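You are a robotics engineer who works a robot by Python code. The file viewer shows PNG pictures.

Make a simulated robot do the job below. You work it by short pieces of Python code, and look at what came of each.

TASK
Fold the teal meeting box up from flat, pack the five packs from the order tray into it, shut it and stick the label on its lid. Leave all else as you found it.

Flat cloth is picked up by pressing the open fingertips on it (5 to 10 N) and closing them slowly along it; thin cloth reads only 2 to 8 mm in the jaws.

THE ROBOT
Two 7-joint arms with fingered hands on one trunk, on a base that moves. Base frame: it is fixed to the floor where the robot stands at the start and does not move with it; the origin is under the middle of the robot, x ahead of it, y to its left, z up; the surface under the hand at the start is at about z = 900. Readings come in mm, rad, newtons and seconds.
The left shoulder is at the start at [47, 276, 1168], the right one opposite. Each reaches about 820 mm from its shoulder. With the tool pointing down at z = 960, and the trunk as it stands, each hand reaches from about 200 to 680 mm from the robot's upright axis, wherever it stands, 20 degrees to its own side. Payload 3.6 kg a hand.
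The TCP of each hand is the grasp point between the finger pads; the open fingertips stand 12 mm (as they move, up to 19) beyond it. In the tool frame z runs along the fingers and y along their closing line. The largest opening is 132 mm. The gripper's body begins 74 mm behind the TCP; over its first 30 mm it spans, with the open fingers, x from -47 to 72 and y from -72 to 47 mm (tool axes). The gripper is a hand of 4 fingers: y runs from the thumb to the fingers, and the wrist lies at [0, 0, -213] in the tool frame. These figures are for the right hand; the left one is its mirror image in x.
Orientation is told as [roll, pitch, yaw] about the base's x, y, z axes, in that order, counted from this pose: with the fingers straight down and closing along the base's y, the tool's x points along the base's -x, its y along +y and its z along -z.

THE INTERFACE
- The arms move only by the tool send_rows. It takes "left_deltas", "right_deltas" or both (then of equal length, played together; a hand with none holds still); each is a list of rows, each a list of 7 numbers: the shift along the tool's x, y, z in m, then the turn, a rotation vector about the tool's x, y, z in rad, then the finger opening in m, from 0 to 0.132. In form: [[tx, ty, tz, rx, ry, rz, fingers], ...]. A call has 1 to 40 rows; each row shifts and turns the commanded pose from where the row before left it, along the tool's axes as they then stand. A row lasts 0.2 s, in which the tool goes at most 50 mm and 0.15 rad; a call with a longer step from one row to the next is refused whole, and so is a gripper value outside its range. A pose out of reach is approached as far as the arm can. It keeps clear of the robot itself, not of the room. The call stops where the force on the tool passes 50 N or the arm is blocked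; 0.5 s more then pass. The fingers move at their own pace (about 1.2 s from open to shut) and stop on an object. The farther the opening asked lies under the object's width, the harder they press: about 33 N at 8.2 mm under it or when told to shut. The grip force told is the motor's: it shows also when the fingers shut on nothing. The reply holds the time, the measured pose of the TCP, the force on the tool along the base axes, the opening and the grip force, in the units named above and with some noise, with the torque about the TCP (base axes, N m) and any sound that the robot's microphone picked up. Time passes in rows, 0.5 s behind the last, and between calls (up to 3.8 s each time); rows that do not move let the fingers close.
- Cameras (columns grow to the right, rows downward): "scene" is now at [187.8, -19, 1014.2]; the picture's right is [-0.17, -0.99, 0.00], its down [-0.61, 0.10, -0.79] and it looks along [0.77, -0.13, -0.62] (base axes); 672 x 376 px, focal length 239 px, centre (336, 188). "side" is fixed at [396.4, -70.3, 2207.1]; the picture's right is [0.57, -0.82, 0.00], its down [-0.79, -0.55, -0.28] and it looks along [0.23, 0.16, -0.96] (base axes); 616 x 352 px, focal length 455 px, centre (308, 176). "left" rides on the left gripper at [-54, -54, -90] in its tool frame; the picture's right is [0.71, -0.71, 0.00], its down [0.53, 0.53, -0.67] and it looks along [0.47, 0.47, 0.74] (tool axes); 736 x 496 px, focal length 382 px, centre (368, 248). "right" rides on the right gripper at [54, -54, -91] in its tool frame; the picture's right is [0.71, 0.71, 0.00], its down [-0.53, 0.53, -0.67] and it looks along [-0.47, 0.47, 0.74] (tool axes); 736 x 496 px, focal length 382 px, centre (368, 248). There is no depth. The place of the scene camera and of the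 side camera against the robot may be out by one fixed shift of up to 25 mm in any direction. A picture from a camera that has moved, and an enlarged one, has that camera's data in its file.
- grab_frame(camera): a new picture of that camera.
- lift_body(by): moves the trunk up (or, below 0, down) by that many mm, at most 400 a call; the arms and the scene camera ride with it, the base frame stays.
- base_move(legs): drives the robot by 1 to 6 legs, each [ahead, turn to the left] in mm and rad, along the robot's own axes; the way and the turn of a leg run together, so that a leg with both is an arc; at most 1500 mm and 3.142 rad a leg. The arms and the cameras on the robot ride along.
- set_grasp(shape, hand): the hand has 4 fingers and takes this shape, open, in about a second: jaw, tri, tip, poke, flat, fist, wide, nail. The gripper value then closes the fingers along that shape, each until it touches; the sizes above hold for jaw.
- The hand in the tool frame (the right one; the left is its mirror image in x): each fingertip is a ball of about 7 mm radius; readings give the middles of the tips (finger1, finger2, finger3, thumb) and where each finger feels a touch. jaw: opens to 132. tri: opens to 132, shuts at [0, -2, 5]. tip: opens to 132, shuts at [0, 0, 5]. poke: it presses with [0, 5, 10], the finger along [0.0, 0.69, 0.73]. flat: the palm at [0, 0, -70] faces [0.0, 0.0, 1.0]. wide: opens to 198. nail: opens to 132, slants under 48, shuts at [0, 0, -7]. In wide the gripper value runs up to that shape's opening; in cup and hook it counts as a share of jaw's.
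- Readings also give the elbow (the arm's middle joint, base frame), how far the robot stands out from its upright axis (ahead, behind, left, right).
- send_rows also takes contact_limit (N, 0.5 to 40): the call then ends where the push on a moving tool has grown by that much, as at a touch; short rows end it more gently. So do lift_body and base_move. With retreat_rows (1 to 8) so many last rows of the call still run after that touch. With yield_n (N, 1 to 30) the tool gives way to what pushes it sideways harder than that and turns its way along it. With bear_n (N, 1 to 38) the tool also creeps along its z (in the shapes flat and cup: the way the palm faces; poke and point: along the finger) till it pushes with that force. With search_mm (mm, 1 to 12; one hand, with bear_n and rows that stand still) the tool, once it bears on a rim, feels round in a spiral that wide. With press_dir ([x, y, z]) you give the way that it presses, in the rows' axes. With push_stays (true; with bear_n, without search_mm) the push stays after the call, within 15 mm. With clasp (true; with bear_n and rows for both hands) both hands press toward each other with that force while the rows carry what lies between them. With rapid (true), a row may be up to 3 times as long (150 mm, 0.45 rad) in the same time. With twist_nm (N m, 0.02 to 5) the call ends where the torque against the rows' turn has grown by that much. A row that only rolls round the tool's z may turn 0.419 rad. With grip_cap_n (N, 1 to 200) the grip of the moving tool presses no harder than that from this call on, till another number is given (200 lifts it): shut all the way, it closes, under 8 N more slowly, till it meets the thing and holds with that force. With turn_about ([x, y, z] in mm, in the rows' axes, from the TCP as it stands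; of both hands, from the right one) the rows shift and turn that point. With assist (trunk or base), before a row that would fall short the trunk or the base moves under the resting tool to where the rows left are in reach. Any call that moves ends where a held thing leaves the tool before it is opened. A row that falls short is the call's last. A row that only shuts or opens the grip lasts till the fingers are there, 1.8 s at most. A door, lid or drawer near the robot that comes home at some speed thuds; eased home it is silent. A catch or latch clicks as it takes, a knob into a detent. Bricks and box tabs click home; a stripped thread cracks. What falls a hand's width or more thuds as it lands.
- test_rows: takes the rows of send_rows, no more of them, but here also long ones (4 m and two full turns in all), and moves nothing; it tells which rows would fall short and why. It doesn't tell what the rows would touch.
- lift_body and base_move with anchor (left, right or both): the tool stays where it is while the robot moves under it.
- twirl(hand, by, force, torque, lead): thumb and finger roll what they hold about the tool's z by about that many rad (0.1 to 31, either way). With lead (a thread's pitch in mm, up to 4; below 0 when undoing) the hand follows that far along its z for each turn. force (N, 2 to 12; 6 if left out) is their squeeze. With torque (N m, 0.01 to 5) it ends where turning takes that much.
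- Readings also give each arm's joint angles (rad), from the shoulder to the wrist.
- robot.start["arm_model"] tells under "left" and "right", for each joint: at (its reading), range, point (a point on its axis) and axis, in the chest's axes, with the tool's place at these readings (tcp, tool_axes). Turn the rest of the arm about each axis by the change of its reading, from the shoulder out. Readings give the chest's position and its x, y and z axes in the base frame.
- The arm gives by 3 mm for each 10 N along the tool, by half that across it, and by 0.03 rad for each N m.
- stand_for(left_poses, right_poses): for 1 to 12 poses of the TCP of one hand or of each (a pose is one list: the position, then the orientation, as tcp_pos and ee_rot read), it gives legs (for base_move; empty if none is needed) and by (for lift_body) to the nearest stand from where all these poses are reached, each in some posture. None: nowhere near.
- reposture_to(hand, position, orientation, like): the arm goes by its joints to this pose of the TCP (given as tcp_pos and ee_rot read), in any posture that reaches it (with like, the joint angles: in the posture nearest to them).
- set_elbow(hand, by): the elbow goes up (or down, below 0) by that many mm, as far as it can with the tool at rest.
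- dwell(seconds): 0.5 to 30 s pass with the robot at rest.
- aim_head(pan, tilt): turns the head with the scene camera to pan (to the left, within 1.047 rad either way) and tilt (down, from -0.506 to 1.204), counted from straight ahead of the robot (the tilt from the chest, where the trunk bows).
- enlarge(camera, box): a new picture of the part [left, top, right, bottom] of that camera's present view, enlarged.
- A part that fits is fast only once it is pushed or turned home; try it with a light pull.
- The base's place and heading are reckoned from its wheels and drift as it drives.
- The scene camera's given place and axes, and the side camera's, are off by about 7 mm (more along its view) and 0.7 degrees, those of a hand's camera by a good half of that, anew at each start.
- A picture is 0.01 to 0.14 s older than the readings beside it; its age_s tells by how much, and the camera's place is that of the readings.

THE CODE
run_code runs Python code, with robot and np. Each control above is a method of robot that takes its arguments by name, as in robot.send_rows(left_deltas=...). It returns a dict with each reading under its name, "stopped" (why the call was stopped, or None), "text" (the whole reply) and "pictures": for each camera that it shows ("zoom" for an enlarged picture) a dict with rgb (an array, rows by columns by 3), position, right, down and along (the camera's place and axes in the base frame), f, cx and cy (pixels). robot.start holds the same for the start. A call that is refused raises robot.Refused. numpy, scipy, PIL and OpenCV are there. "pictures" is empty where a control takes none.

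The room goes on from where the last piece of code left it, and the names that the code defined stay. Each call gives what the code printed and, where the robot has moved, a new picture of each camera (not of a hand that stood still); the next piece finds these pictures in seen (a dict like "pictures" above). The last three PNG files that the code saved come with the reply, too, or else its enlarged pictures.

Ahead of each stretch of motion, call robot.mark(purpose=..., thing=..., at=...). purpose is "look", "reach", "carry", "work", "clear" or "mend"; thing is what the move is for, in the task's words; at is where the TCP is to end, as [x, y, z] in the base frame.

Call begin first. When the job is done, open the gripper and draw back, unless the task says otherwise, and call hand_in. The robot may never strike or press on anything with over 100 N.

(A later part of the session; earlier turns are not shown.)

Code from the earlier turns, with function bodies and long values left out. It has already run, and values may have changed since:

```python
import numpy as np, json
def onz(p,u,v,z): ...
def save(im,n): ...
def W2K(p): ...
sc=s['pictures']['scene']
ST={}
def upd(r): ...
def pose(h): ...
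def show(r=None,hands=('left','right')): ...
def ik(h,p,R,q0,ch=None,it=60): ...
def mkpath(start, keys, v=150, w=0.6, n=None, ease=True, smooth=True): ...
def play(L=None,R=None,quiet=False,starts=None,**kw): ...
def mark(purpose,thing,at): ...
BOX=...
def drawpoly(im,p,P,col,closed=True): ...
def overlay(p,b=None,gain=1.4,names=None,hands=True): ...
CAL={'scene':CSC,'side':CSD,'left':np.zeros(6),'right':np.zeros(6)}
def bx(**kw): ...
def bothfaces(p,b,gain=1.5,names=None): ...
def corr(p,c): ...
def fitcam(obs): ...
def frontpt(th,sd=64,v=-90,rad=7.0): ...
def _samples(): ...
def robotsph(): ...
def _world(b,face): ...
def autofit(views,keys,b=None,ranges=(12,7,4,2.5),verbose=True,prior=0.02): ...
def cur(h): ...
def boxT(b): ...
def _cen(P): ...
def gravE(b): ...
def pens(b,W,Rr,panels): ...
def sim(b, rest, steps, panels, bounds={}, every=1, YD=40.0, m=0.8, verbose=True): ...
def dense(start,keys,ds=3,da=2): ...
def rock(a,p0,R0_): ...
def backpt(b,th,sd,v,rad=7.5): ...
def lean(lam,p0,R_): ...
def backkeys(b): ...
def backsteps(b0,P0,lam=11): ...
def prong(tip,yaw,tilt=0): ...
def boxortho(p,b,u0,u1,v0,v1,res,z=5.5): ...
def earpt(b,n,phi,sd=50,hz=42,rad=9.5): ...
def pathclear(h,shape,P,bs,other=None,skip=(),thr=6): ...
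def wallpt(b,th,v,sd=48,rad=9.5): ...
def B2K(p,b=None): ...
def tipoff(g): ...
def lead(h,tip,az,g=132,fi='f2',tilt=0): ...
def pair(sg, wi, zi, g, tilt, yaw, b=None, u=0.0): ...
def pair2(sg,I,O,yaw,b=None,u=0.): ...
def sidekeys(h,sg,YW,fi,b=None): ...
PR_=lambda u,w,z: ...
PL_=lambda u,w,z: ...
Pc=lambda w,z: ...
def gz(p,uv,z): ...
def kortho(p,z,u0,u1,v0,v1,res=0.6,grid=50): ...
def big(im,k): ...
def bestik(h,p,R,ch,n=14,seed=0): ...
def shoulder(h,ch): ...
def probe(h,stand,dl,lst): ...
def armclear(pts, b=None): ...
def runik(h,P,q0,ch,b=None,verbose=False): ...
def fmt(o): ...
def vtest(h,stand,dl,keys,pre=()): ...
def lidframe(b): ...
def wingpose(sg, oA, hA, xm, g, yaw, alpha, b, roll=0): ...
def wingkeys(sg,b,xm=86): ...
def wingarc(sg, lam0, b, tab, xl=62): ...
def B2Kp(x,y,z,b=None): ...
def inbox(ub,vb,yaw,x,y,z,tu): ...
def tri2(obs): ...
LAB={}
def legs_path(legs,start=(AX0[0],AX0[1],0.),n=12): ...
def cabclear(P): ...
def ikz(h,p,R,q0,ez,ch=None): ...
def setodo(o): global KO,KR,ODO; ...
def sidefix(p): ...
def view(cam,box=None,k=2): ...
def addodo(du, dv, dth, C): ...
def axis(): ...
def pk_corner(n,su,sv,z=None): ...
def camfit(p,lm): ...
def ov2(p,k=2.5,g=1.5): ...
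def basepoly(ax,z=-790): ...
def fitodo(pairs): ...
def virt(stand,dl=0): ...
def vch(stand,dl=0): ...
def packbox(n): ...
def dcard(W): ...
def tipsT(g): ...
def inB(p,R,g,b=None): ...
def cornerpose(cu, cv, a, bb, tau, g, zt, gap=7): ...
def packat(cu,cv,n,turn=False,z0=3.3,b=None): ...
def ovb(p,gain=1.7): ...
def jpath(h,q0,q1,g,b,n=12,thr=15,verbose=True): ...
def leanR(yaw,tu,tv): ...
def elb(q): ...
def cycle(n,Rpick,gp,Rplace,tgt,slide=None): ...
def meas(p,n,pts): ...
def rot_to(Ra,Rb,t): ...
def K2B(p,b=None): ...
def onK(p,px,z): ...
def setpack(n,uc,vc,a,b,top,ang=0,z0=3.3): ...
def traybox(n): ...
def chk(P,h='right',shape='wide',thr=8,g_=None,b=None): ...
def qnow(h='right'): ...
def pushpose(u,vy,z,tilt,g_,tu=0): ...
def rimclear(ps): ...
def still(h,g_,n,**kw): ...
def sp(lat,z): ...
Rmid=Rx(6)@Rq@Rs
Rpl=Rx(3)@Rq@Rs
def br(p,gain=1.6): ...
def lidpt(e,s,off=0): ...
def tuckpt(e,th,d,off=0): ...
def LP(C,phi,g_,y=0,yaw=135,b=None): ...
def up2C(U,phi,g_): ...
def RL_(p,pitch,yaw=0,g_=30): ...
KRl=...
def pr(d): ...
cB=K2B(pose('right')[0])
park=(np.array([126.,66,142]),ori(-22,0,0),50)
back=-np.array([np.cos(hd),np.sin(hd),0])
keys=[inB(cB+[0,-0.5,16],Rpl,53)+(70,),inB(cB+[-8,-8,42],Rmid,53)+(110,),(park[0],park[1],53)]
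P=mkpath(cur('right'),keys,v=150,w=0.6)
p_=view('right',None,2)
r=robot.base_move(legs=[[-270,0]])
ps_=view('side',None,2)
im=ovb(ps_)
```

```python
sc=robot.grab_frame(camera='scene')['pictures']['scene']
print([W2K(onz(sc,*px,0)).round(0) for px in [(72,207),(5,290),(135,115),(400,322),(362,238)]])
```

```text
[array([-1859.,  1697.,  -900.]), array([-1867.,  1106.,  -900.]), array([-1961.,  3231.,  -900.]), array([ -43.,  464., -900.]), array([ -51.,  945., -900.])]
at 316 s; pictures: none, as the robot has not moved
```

```python
mark('reach','lid of the teal meeting box',pose('right')[0])
r=robot.base_move(legs=[[0,float(np.radians(-73.3))]],anchor='right'); upd(r); show(r); print(axis())
ps_=view('side',None,2); im=ovb(ps_); save(im,'b.png')
```

```text
t 320.2 stopped: None
  > cut short: leg 1
L p [-471.   405.2  183.2] z [ 0.12  0.13 -0.98] y [ 0.06 -0.99 -0.12] F [ 0.5 -0.7  0.4] g 66.4 0.1 wide q [ 1.03  1.32 -1.01  2.44 -1.79  1.5   2.12] elb [-766.  485.  404.]
   tips [[-510.2, 403.7, 172.6], [-468.2, 367.8, 173.0], [-431.2, 407.5, 183.0], [-472.9, 445.3, 183.4]]
R p [  42.9 -188.9  142.2] z [ 0.   -0.01 -1.  ] y [ 0.38  0.93 -0.01] F [0.2 0.1 0.1] g 53.4 0.1 wide q [-0.54  1.26  0.49  2.24  1.36 -1.69  0.03] elb [ -85. -447.  329.]
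   tips [[11.8, -177.1, 136.8], [55.4, -158.3, 137.6], [73.4, -201.0, 138.0], [30.5, -219.7, 138.2]]
[-488.93  -25.66   49.02]
at 320 s; pictures: scene, left, side, b.png
```

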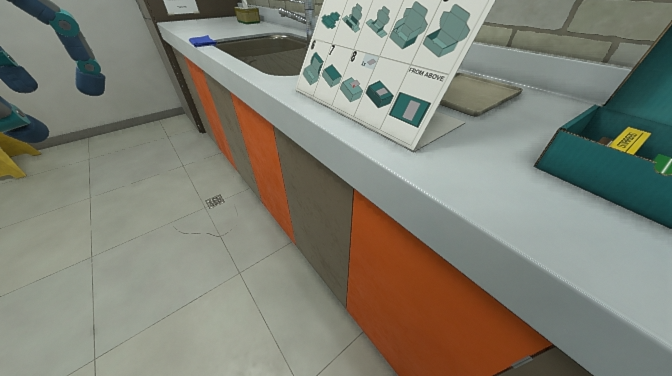

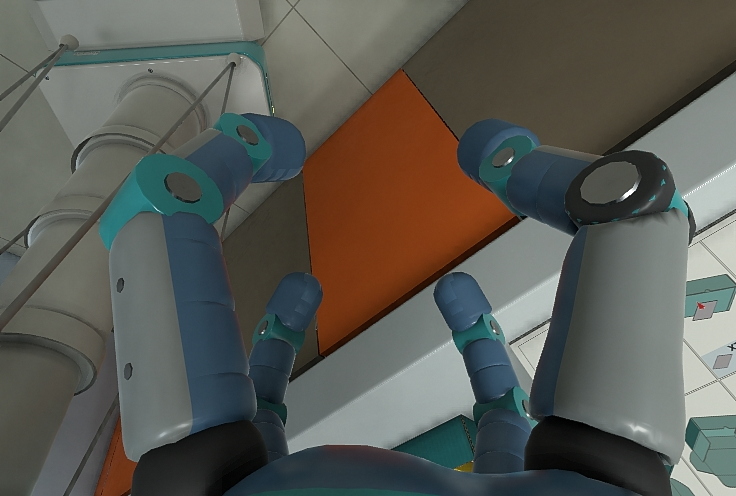

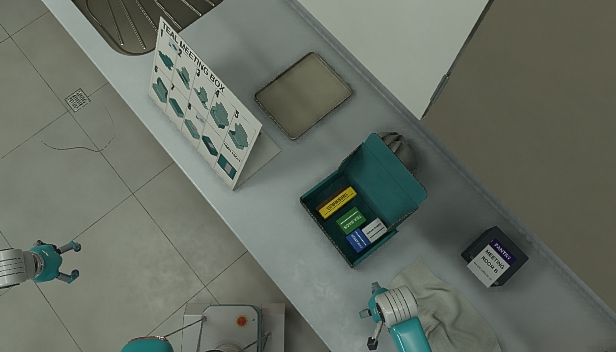

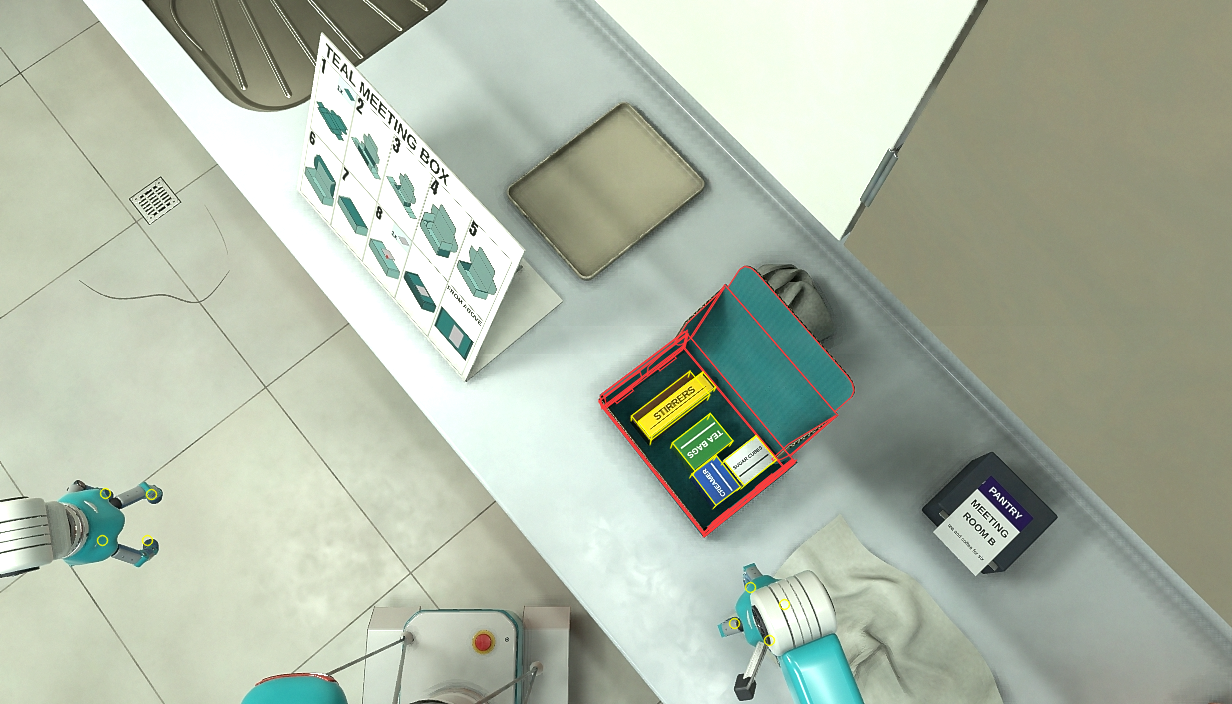

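```python
print(r['text'])
```

```text
time_s: 320.2
left_tcp_pos: [112.5, 492.7, 1083.2]
left_ee_rot: [-0.126, 0.123, 2.97]
left_contact_force: [0.3, -0.8, 0.4]
left_wrist_torque: [0.01, 0.01, 0.0]
left_grip_width: 66.4
left_grasp_force: 0.1
left_shape: wide
left_fingertips: [[-40.2, 0.4, 5.7], [-0.2, 38.5, 5.5], [39.5, 0.2, 5.1], [0.0, -39.9, 4.9]]
left_joint angles: [1.033, 1.316, -1.012, 2.443, -1.787, 1.504, 2.121]
left_elbow: [-158.6, 634.5, 1303.9]
right_tcp_pos: [485.4, -198.7, 1042.2]
right_ee_rot: [-0.006, -0.003, -0.603]
right_contact_force: [0.2, 0.1, 0.1]
right_wrist_torque: [0.0, 0.01, 0.01]
right_grip_width: 53.4
right_grasp_force: 0.1
right_shape: wide
right_fingertips: [[33.3, -0.7, 5.3], [-0.1, 33.1, 4.4], [-32.8, 0.3, 4.3], [0.0, -33.1, 4.2]]
right_joint angles: [-0.536, 1.26, 0.492, 2.241, 1.365, -1.689, 0.028]
right_elbow: [305.1, -422.7, 1228.7]
trunk travel left (down, up): [-574.0, 102.0]
robot x, y, heading: [1.6, 76.0, 0.637]
stands out: [384.0, 250.0, 606.0, 649.0]
chest position: [4.3, 75.3, 1296.0]
chest axes: [[0.8032, 0.5958, -0.0031], [-0.5958, 0.8032, 0.0], [0.0025, 0.0018, 1.0]]
head pan, tilt: [0.051, 0.719]
cut short: leg 1
at 320 s; pictures: none, as the robot has not moved
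```

```python
r=robot.base_move(legs=[[0,float(np.radians(-54))]],anchor='right'); upd(r); show(r); print(axis())
ps_=view('side',None,2); im=ovb(ps_); save(im,'b.png')
```

```text
t 328.9 stopped: None
L p [-132.4  211.7  180. ] z [ 0.17 -0.02 -0.98] y [-0.77 -0.63 -0.12] F [-0.4 -0.5 -0.1] g 66.4 0.1 wide q [ 1.1   1.12 -1.04  2.42 -1.82  1.6   2.27] elb [-193.  506.  382.]
   tips [[-156.5, 242.6, 169.4], [-161.2, 187.6, 169.8], [-107.4, 180.7, 179.8], [-100.9, 236.6, 180.1]]
R p [  40.1 -192.4  141.3] z [-0. -0. -1.] y [ 0.38  0.92 -0.  ] F [-0.1  0.9  0.2] g 53.4 0.0 wide q [ 1.11  0.48 -0.78  1.26  1.09 -1.8  -0.47] elb [-194. -357.  305.]
   tips [[9.1, -180.4, 136.0], [52.8, -161.9, 136.7], [70.5, -204.7, 137.0], [27.4, -223.0, 137.3]]
[-488.88   19.32   -5.18]
at 329 s; pictures: scene, right, left, side, b.png
```

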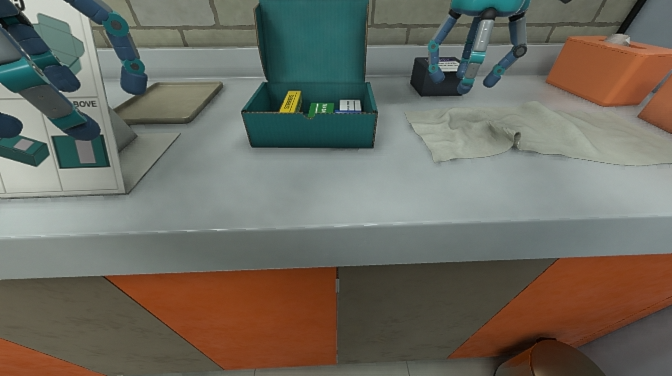

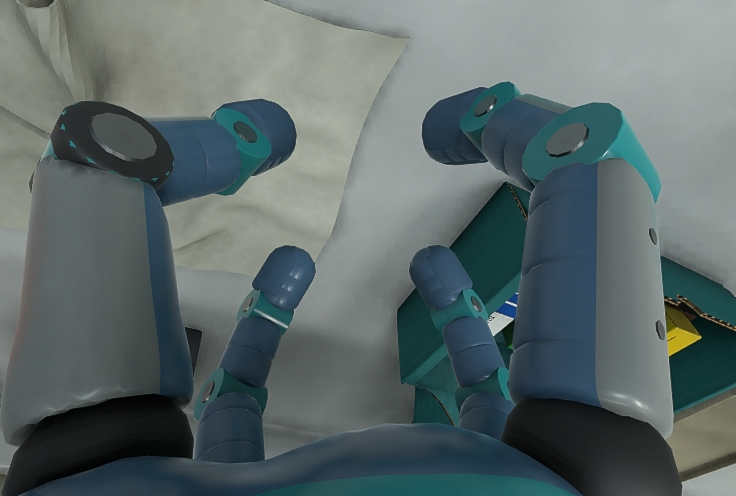

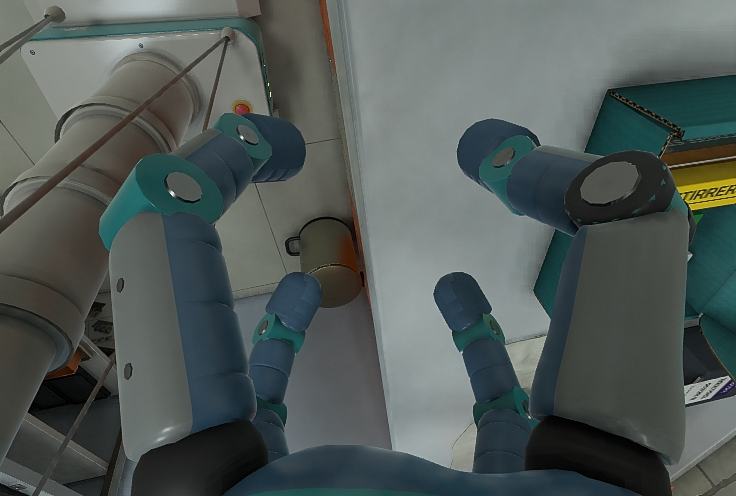

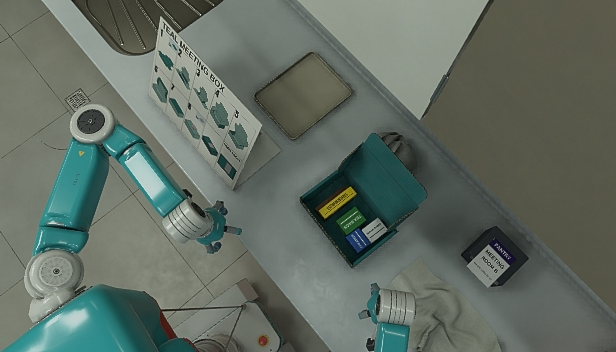

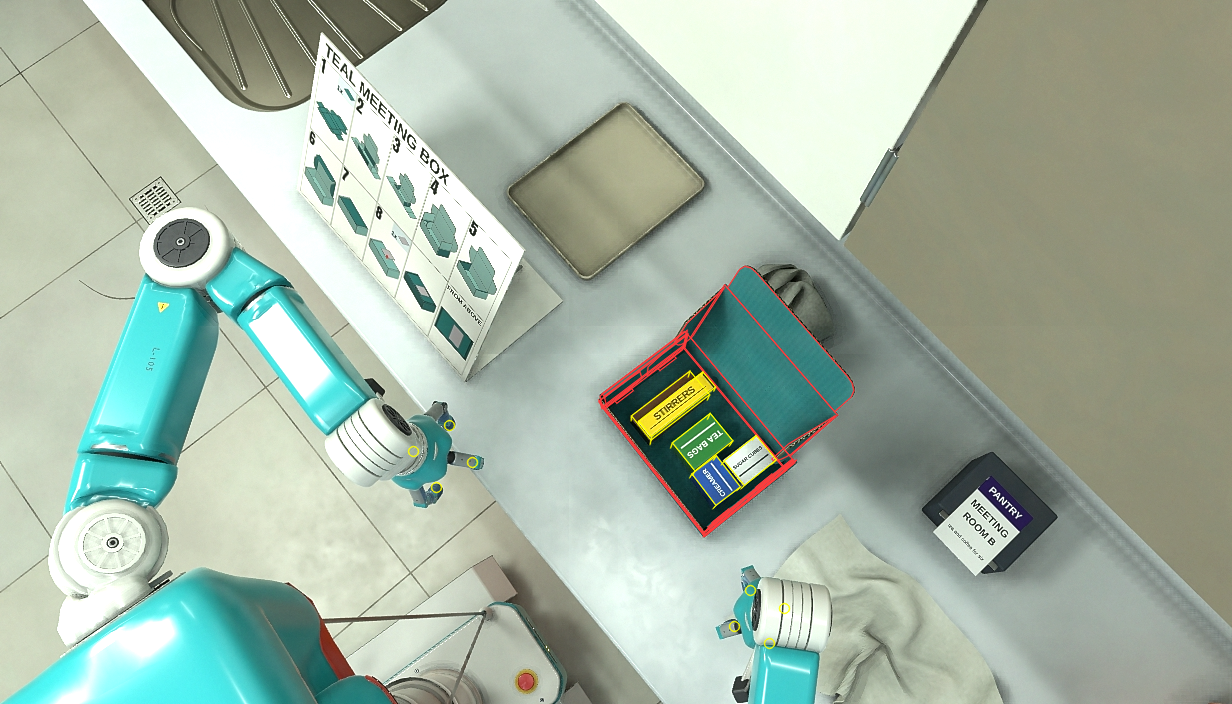

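```python
print(ST['stands out'],ST['trunk travel left (down, up)'])
def mkKL(efold=96,phiend=80):
    K_=[LP(up2C(tuckpt(106.6,0,88,14),30,70),30,70),LP(up2C(tuckpt(106.6,0,56,12),30,70),30,70),LP(tuckpt(93,0,53),22,10)]
    K_+=[LP(tuckpt(93+(efold-93)*t,114*t,53),22+(phiend-22)*t,0) for t in (.25,.5,.75,1)]
    K_+=[LP(tuckpt(efold,114,53)+[-8,18],66,70),LP(np.array([36,228]),35,125),LP(up2C(lidpt(94,132,9),20,125),20,125)]
    K_+=[LP(up2C(lidpt(e,130,9),ph,g_),ph,g_) for e,ph,g_ in [(65,25,125),(45,35,115),(28,48,75),(0,42,85)]]
    return K_
KL=mkKL()
for stand in [(-365,8,-5.2),(-355,12,-2),(-355,15,2)]:
  for dl in (-110,-135,-160):
    ch=vch(stand,dl)
    q_,e_,ea_,_=ik('left',KL[0][0],KL[0][1],qnow('left'),ch,it=200)
    print(stand,dl,'L',round(e_,1),q_.round(2),pr(runik('left',dense(KL[0],KL[1:],ds=20,da=8),q_,ch,BOX)[1]))
    print('    ',vtest('left',stand,dl,KL).split('\n')[0][:150])
    q_,e_,ea_,_=ik('right',KRl[0][0],KRl[0][1],np.array([0.8,0.9,-1.05,1.8,-0.2,-1,-1.6]),ch,it=200)
    print('      R',round(e_,1),q_.round(2),pr(runik('right',dense(KRl[0],KRl[1:],ds=20,da=8),q_,ch,BOX)[1]))
```

```text
[607.0, 255.0, 573.0, 427.0] [-574.0, 102.0]
(-365, 8, -5.2) -110 L 0.0 [ 1.75  0.46 -1.06  0.98 -1.94  1.56  1.68] {'err': 0.0, 'ea': 0.0, 'marg': 0.0, 'j': 5.0, 'at': [191.0, 37.0, 209.0], 'card': 36.0, 'lid': 153.0, 'ez': 320.0}
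     every row is in reach
      R 0.0 [ 0.81  0.99 -1.05  1.85 -0.16 -0.87 -1.62] {'err': 0.0, 'ea': 0.0, 'marg': 0.16, 'j': 6.0, 'at': [106.0, 19.0, 146.0], 'card': 268.0, 'lid': 199.0, 'ez': 180.0}
(-365, 8, -5.2) -135 L 0.0 [ 1.8   0.44 -1.05  0.91 -1.92  1.58  1.63] {'err': 0.0, 'ea': 0.0, 'marg': 0.0, 'j': 5.0, 'at': [191.0, 37.0, 209.0], 'card': 25.0, 'lid': 153.0, 'ez': 300.0}
     every row is in reach
      R 0.0 [ 0.85  1.02 -1.03  1.89 -0.09 -0.9  -1.66] {'err': 0.0, 'ea': 0.0, 'marg': 0.15, 'j': 6.0, 'at': [106.0, 19.0, 146.0], 'card': 268.0, 'lid': 196.0, 'ez': 168.0}
(-365, 8, -5.2) -160 L 0.0 [ 1.86  0.42 -1.05  0.83 -1.9   1.6   1.58] {'err': 0.0, 'ea': 0.0, 'marg': 0.0, 'j': 5.0, 'at': [191.0, 37.0, 209.0], 'card': 7.0, 'lid': 150.0, 'ez': 261.0}
     every row is in reach
      R 0.0 [ 0.89  1.05 -1.02  1.93 -0.01 -0.92 -1.69] {'err': 0.0, 'ea': 0.0, 'marg': 0.15, 'j': 6.0, 'at': [106.0, 19.0, 146.0], 'card': 268.0, 'lid': 194.0, 'ez': 157.0}
(-355, 12, -2) -110 L 0.0 [ 1.78  0.37 -1.06  0.91 -1.94  1.54  1.65] {'err': 0.0, 'ea': 0.0, 'marg': 0.0, 'j': 5.0, 'at': [191.0, 37.0, 209.0], 'card': 41.0, 'lid': 153.0, 'ez': 323.0}
     every row is in reach
      R 0.0 [ 0.73  1.09 -1.01  1.95 -0.18 -0.91 -1.58] {'err': 0.0, 'ea': 0.0, 'marg': 0.08, 'j': 6.0, 'at': [106.0, 19.0, 146.0], 'card': 268.0, 'lid': 188.0, 'ez': 184.0}
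(-355, 12, -2) -135 L 0.0 [ 1.83  0.35 -1.05  0.84 -1.91  1.56  1.61] {'err': 0.0, 'ea': 0.0, 'marg': 0.0, 'j': 5.0, 'at': [191.0, 37.0, 209.0], 'card': 28.0, 'lid': 153.0, 'ez': 297.0}
     every row is in reach
      R 0.0 [ 0.77  1.13 -1.    1.99 -0.11 -0.94 -1.61] {'err': 0.0, 'ea': 0.0, 'marg': 0.07, 'j': 6.0, 'at': [106.0, 19.0, 146.0], 'card': 268.0, 'lid': 184.0, 'ez': 172.0}
(-355, 12, -2) -160 L 0.0 [ 1.89  0.33 -1.04  0.75 -1.89  1.58  1.55] {'err': 0.0, 'ea': 0.0, 'marg': 0.0, 'j': 5.0, 'at': [191.0, 37.0, 209.0], 'card': 10.0, 'lid': 151.0, 'ez': 258.0}
     every row is in reach
      R 0.0 [ 0.81  1.16 -0.98  2.03 -0.03 -0.96 -1.64] {'err': 0.0, 'ea': 0.0, 'marg': 0.06, 'j': 6.0, 'at': [106.0, 19.0, 146.0], 'card': 268.0, 'lid': 181.0, 'ez': 161.0}
(-355, 15, 2) -110 L 0.0 [ 1.84  0.22 -1.06  0.71 -1.92  1.49  1.55] {'err': 0.0, 'ea': 0.0, 'marg': 0.0, 'j': 5.0, 'at': [191.0, 37.0, 209.0], 'card': 58.0, 'lid': 153.0, 'ez': 324.0}
     every row is in reach
      R 0.0 [ 0.65  1.2  -0.98  2.02 -0.21 -0.94 -1.52] {'err': 0.0, 'ea': 0.0, 'marg': 0.01, 'j': 6.0, 'at': [106.0, 19.0, 146.0], 'card': 268.0, 'lid': 178.0, 'ez': 191.0}
(-355, 15, 2) -135 L 0.0 [ 1.9   0.19 -1.05  0.6  -1.9   1.5   1.49] {'err': 0.0, 'ea': 0.0, 'marg': 0.0, 'j': 5.0, 'at': [191.0, 37.0, 209.0], 'card': 46.0, 'lid': 153.0, 'ez': 300.0}
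     every row is in reach
      R 0.0 [ 0.69  1.24 -0.96  2.07 -0.13 -0.96 -1.55] {'err': 0.0, 'ea': 0.0, 'marg': 0.0, 'j': 6.0, 'at': [106.0, 19.0, 146.0], 'card': 268.0, 'lid': 174.0, 'ez': 180.0}
(-355, 15, 2) -160 L 0.0 [ 1.98  0.14 -1.04  0.44 -1.88  1.51  1.4 ] {'err': 0.0, 'ea': 0.0, 'marg': 0.0, 'j': 5.0, 'at': [191.0, 37.0, 209.0], 'card': 28.0, 'lid': 153.0, 'ez': 262.0}
     every row is in reach
      R 0.0 [ 0.73  1.27 -0.95  2.1  -0.05 -0.98 -1.58] {'err': 0.0, 'ea': 0.0, 'marg': 0.0, 'j': 6.0, 'at': [108.0, 8.0, 151.0], 'card': 268.0, 'lid': 171.0, 'ez': 169.0}
at 329 s; pictures: scene, side
```

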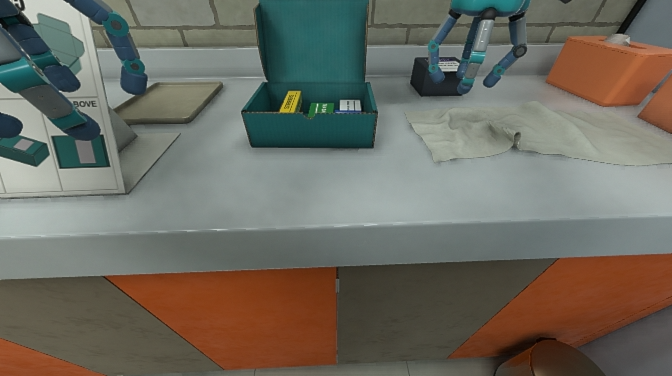

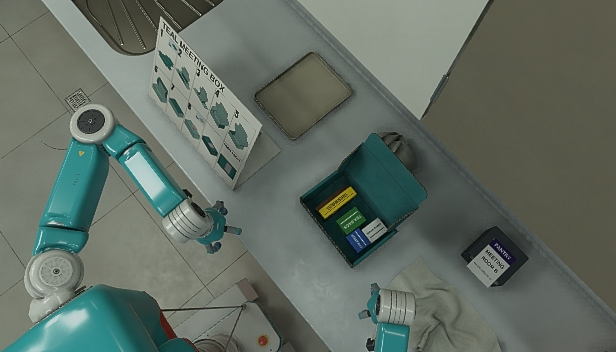

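```python
pL=view('left',None,2); pR=view('right',None,2)
save(ovb(pL),'a.png'); save(ovb(pR),'b.png')
pS=view('scene',[200,0,480,170],4); save(ovb(pS,gain=1.3),'c.png')
```

```text
at 329 s; pictures: a.png, b.png, c.png
```

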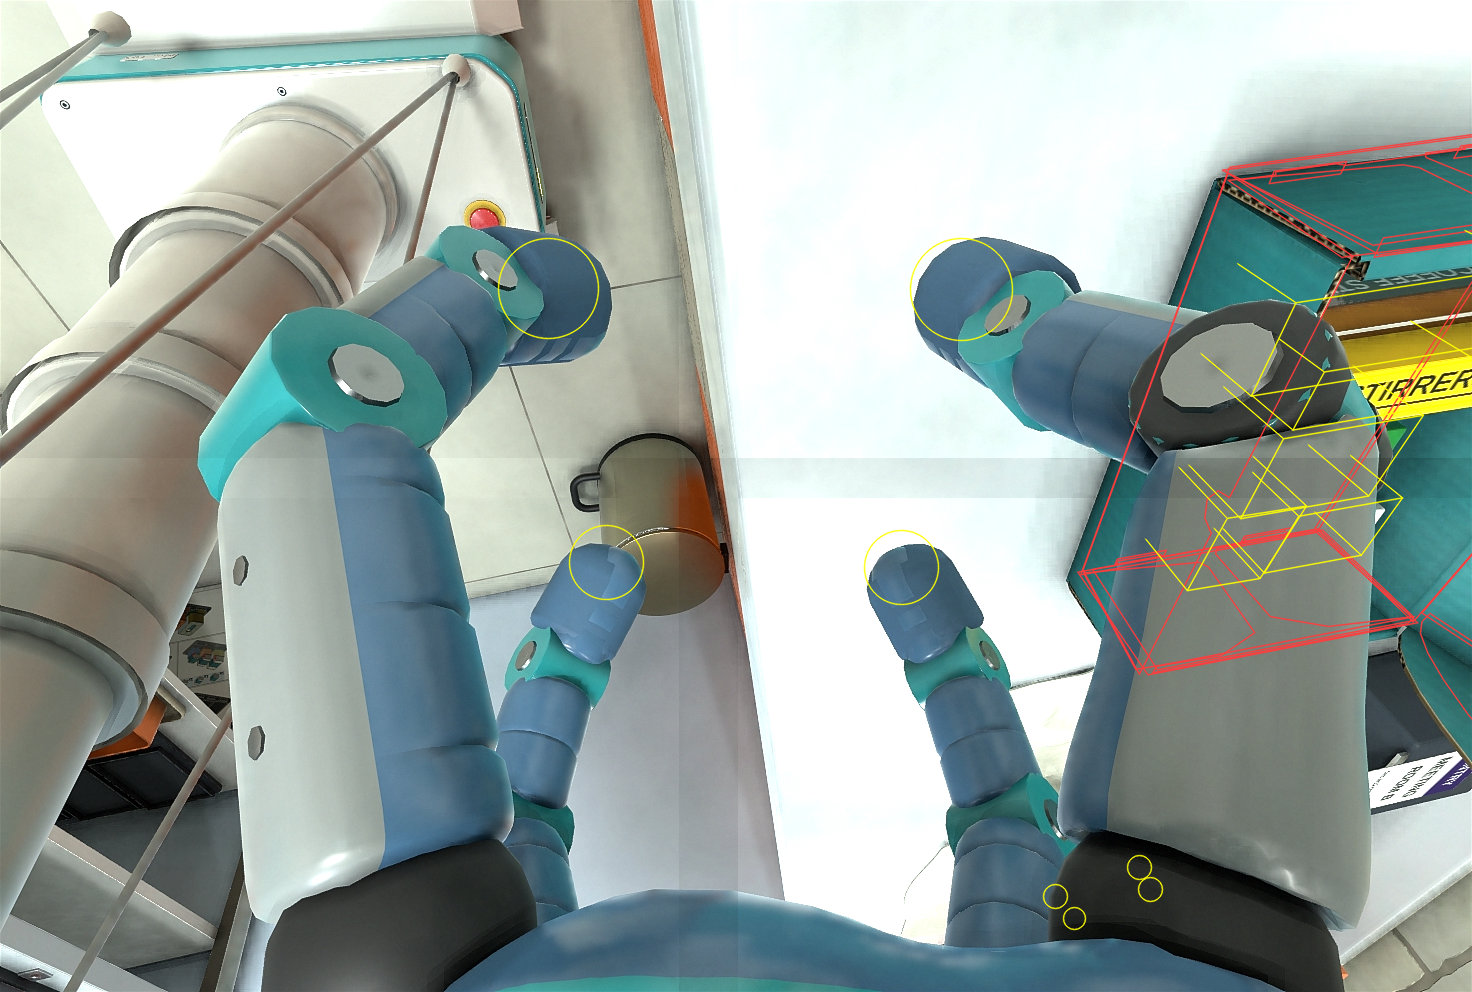

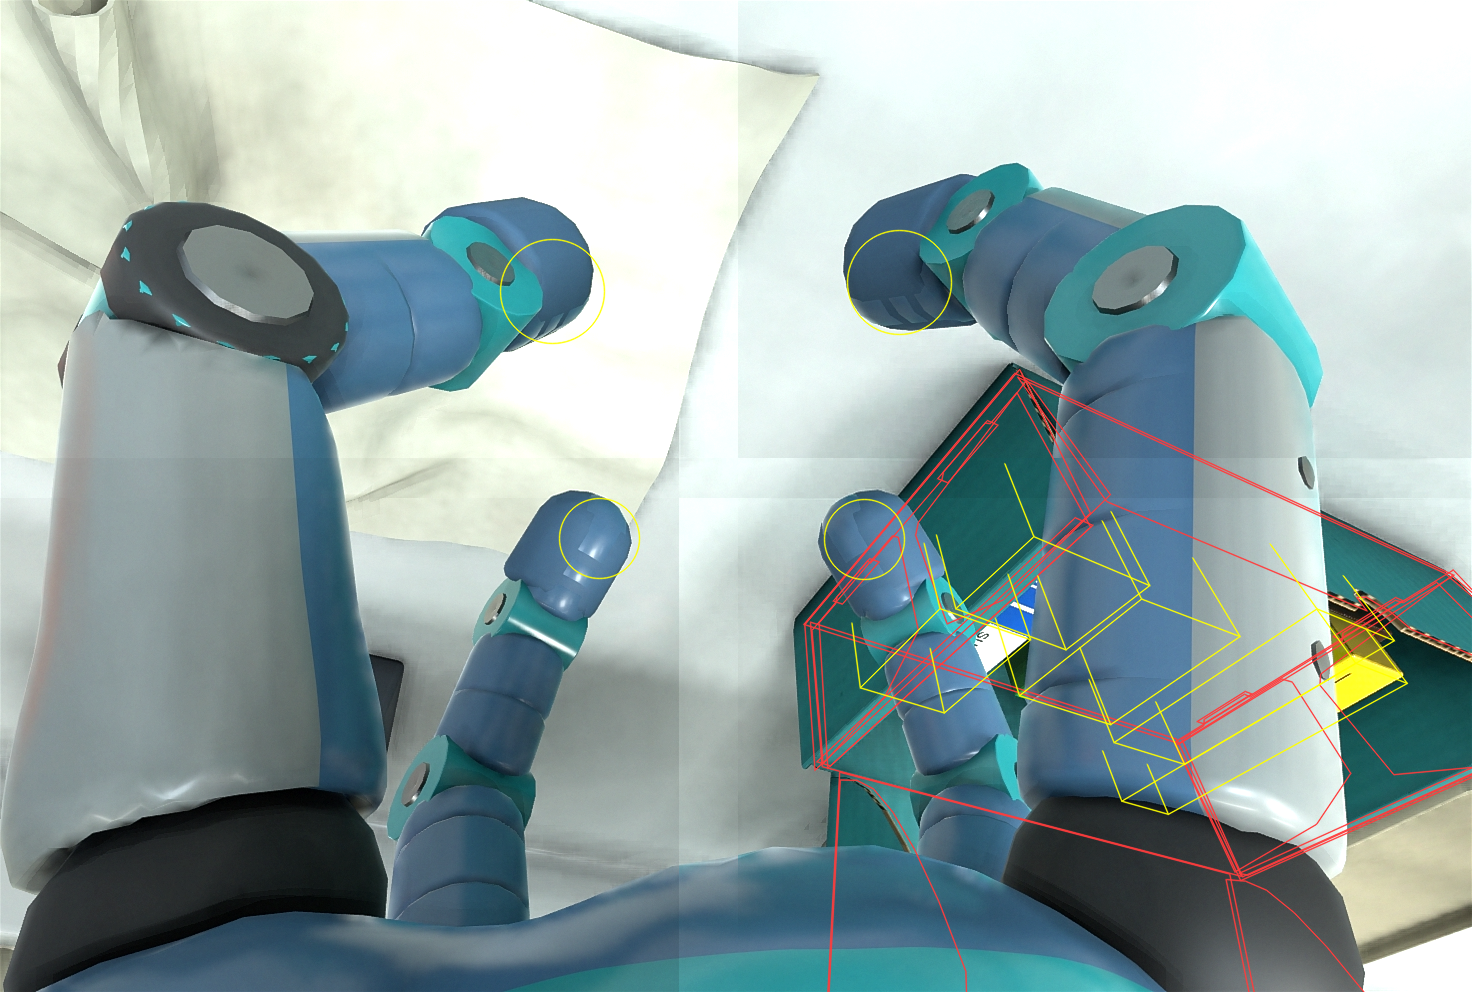

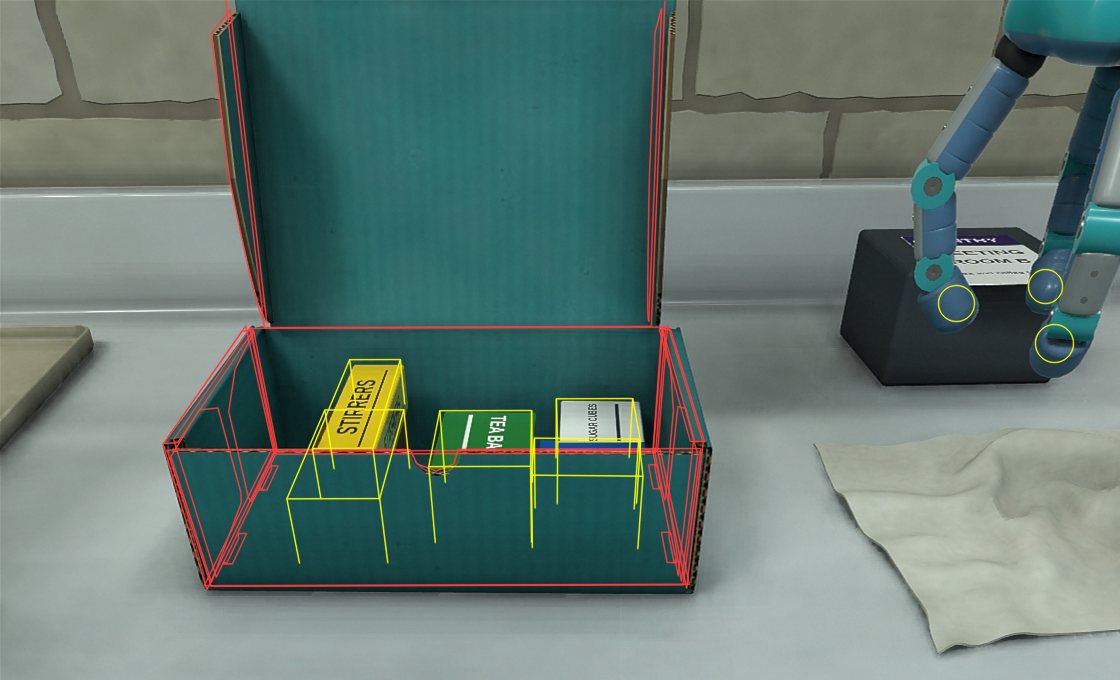

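```python
mark('reach','lid of the teal meeting box',pose('left')[0]+[112,-10,0])
r=robot.base_move(legs=[[112,0]]); upd(r); print(r['stopped'],r.get('cut short'),axis())
r=robot.lift_body(by=-105,anchor='both'); upd(r); show(r)
r=robot.aim_head(pan=0.0,tilt=0.33); upd(r); print(axis(),ST['head pan, tilt'])
```

```text
None None [-373.09    5.29   -5.36]
t 332.9 stopped: None
L p [-20.9 198.3 182. ] z [ 0.17 -0.02 -0.98] y [-0.77 -0.63 -0.12] F [-0.5  0.8  0.3] g 66.4 0.0 wide q [ 1.32  1.18 -0.86  2.4  -1.47  1.72  2.27] elb [-72. 486. 338.]
   tips [[-44.9, 229.3, 171.4], [-49.6, 174.2, 171.8], [4.2, 167.4, 181.8], [10.7, 223.3, 182.2]]
R p [ 149.8 -206.3  141.4] z [-0.   -0.01 -1.  ] y [ 0.38  0.92 -0.01] F [-0.1 -0.5  0.3] g 53.9 0.1 wide q [ 1.28  0.52 -0.7   1.29  1.18 -1.98 -0.43] elb [ -67. -372.  254.]
   tips [[118.8, -194.2, 136.1], [162.6, -175.8, 136.8], [180.2, -218.6, 137.1], [137.1, -236.9, 137.4]]
[-373.18    5.27   -5.47] [0.0, 0.332]
at 334 s; pictures: scene, right, left, side
```

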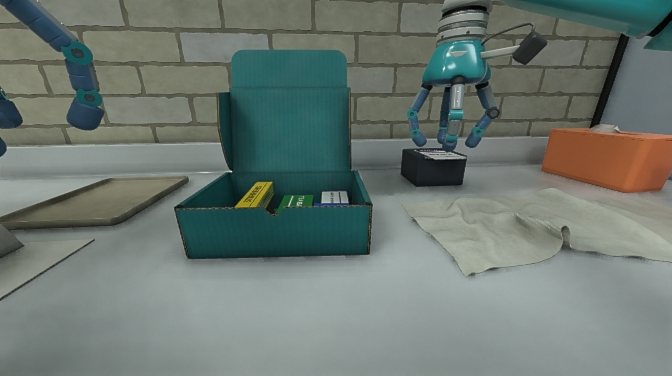

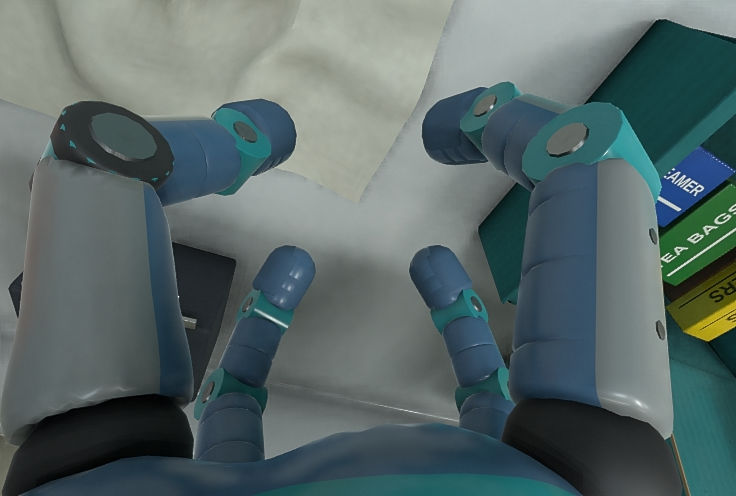

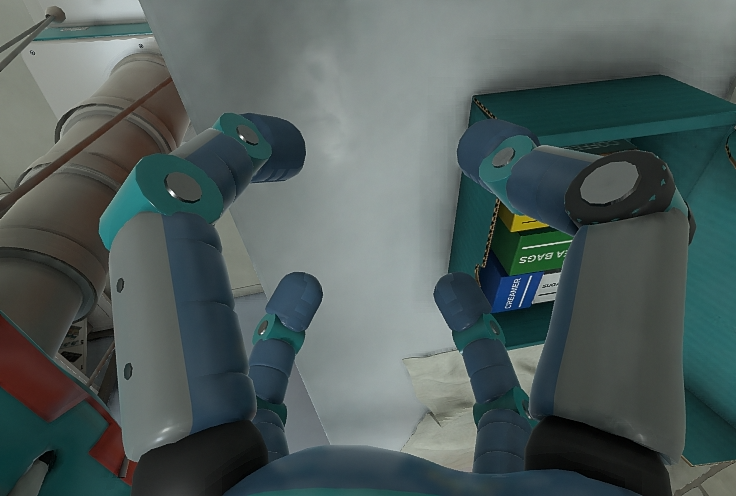

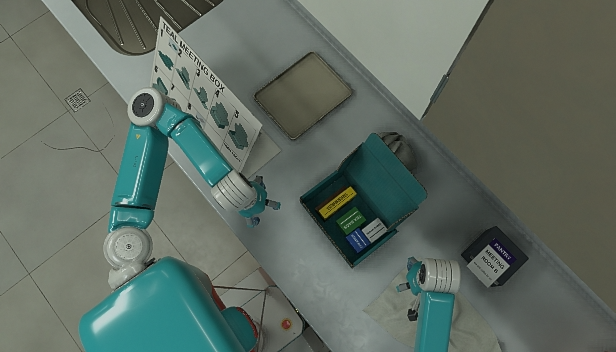

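```python
pL=view('left',None,2); pR=view('right',None,2); pS=view('scene',[160,30,480,280],4)
save(ovb(pL,1.3),'a.png'); save(ovb(pR,1.3),'b.png'); im=ovb(pS,gain=1.3); drawpoly(im,pS,[LAB[k_] for k_ in ['NL','NR','FR','FL']],(255,0,0)); save(im,'c.png')
print(CAL)
```

```text
{'scene': array([-21.63,  12.43,  -7.52,  -0.01,   0.01,   0.01]), 'side': array([-24.57,   5.61,   0.  ,   0.  ,   0.  ,   0.  ]), 'left': array([-3.4 , -0.66,  1.23, -0.  , -0.01,  0.  ,  0.  ]), 'right': array([ 1.43,  5.13,  4.15,  0.  , -0.01, -0.  ,  0.  ])}
at 334 s; pictures: a.png, b.png, c.png
```

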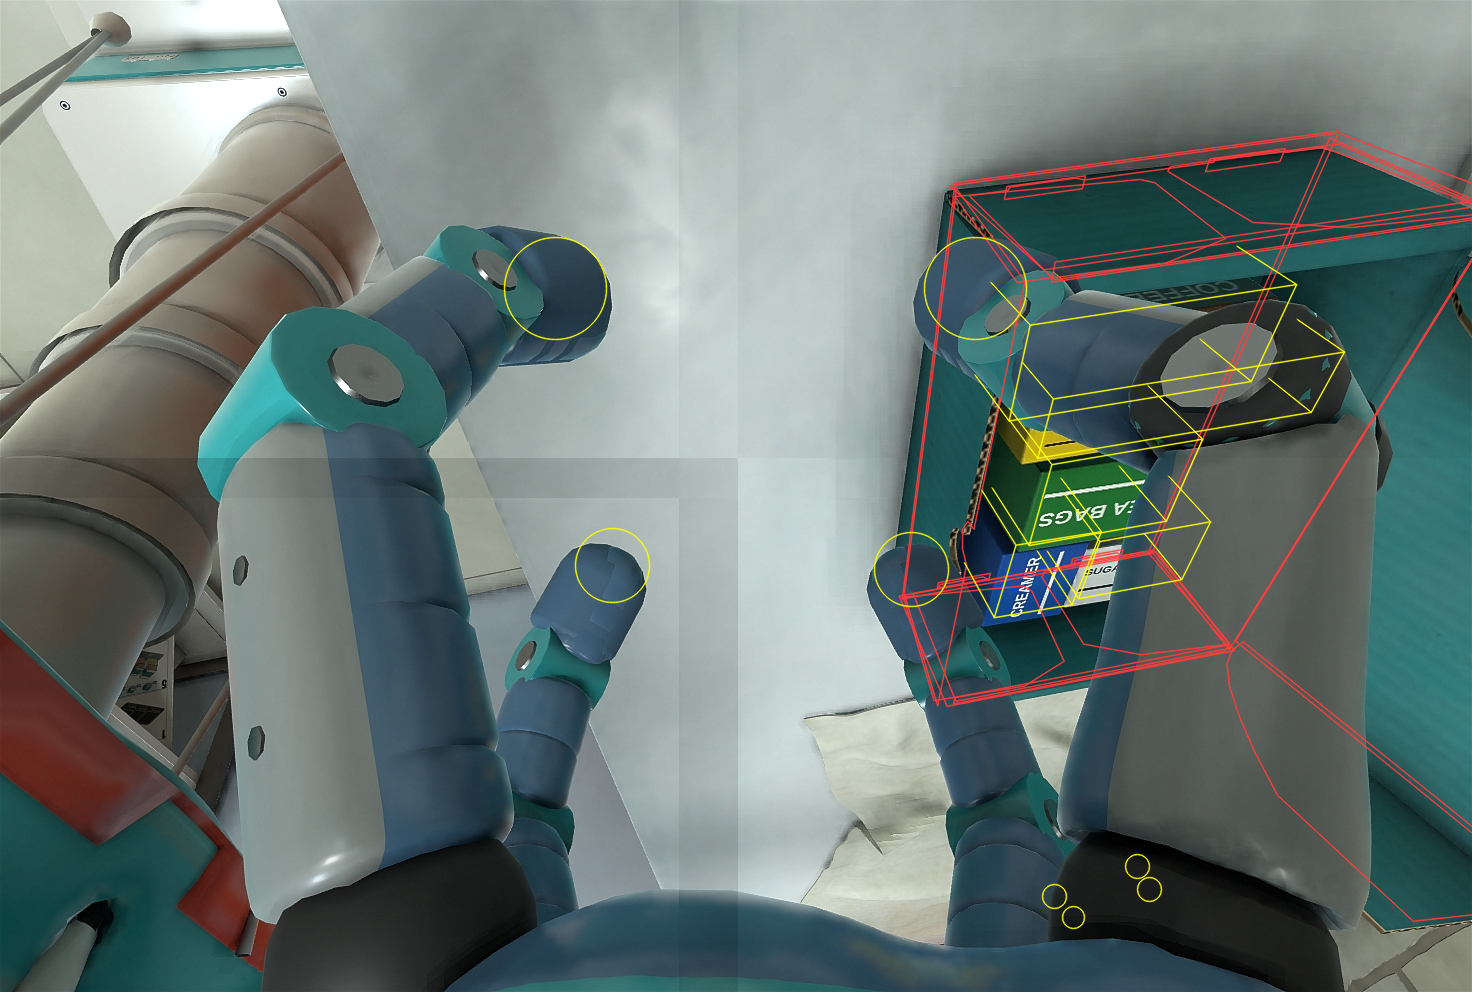

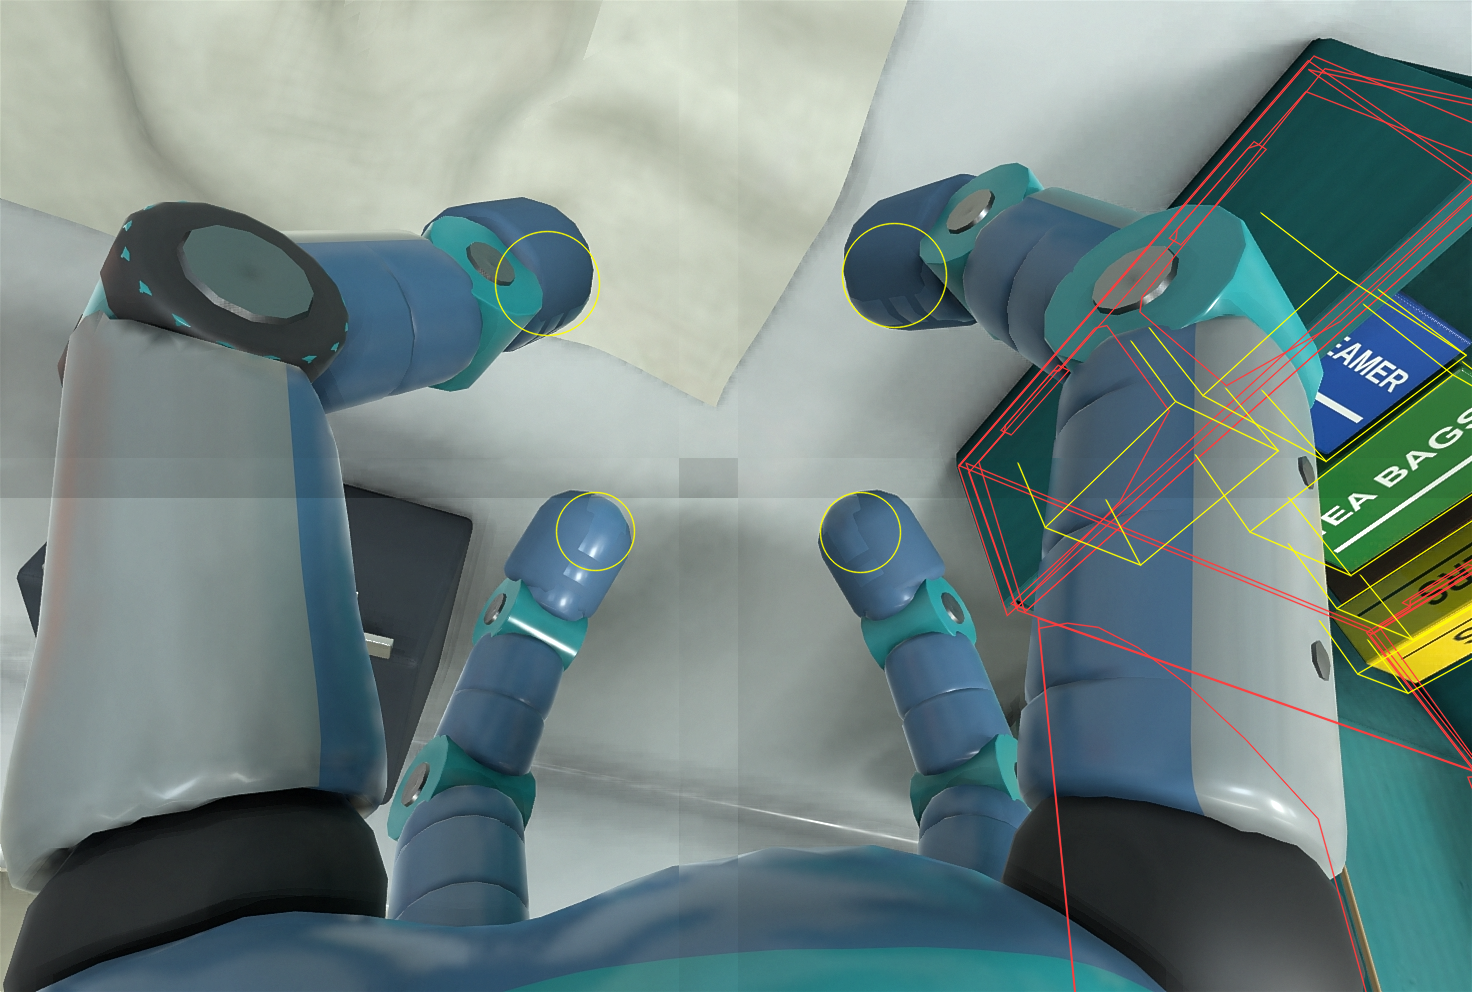

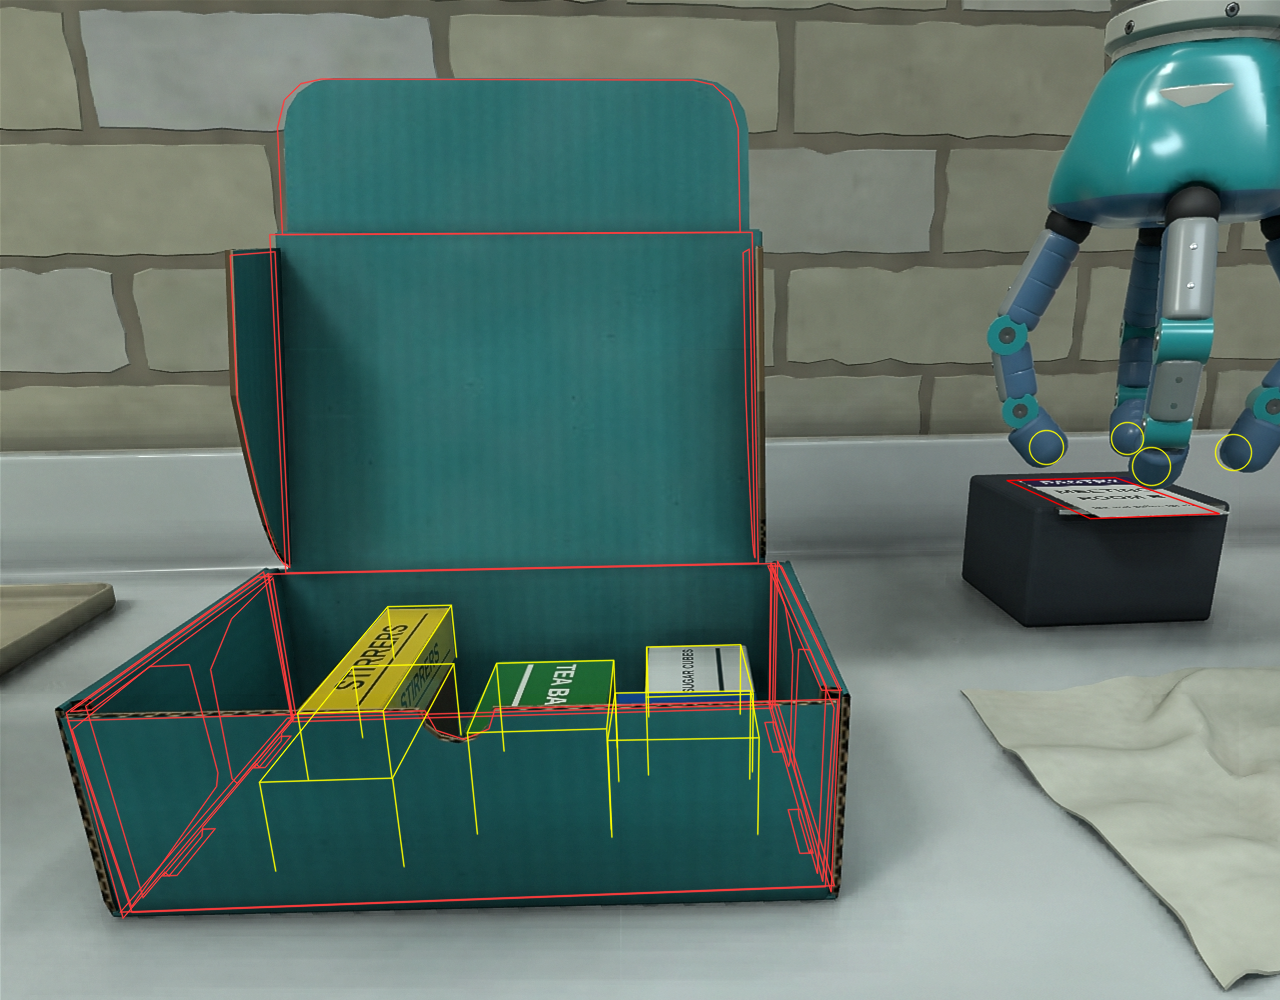

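```python
ps_=view('side',[285,120,440,280],6)
b0=autofit([ps_],['u','v','yaw','lid','front','wL','wR'],dict(BOX))
for vs in ([pS],[pL,pR],[pS,pL,pR]):
    bb=autofit(vs,['u','v','yaw'],dict(b0))
save(overlay(pL,bb,gain=1.3),'a.png'); save(overlay(pR,bb,gain=1.3),'b.png'); save(overlay(pS,bb,gain=1.3),'c.png')
```

```text
{'u': (155.0, 0.9), 'v': (38.8, 0.6), 'yaw': (-3.1, 0.3), 'lid': (-16.4, 0.3), 'front': (59.8, 8.4), 'wL': (96.1, 0.6), 'wR': (98.0, 100.0)} n 123 med 0.22
{'u': (151.6, 1.2), 'v': (37.7, 0.7), 'yaw': (-4.0, 0.3)} n 132 med 0.35
{'u': (143.5, 1.7), 'v': (32.9, 0.6), 'yaw': (0.7, 1.0)} n 52 med 0.64
{'u': (151.4, 0.8), 'v': (37.2, 0.5), 'yaw': (-3.8, 0.2)} n 171 med 0.48
at 334 s; pictures: a.png, b.png, c.png
```

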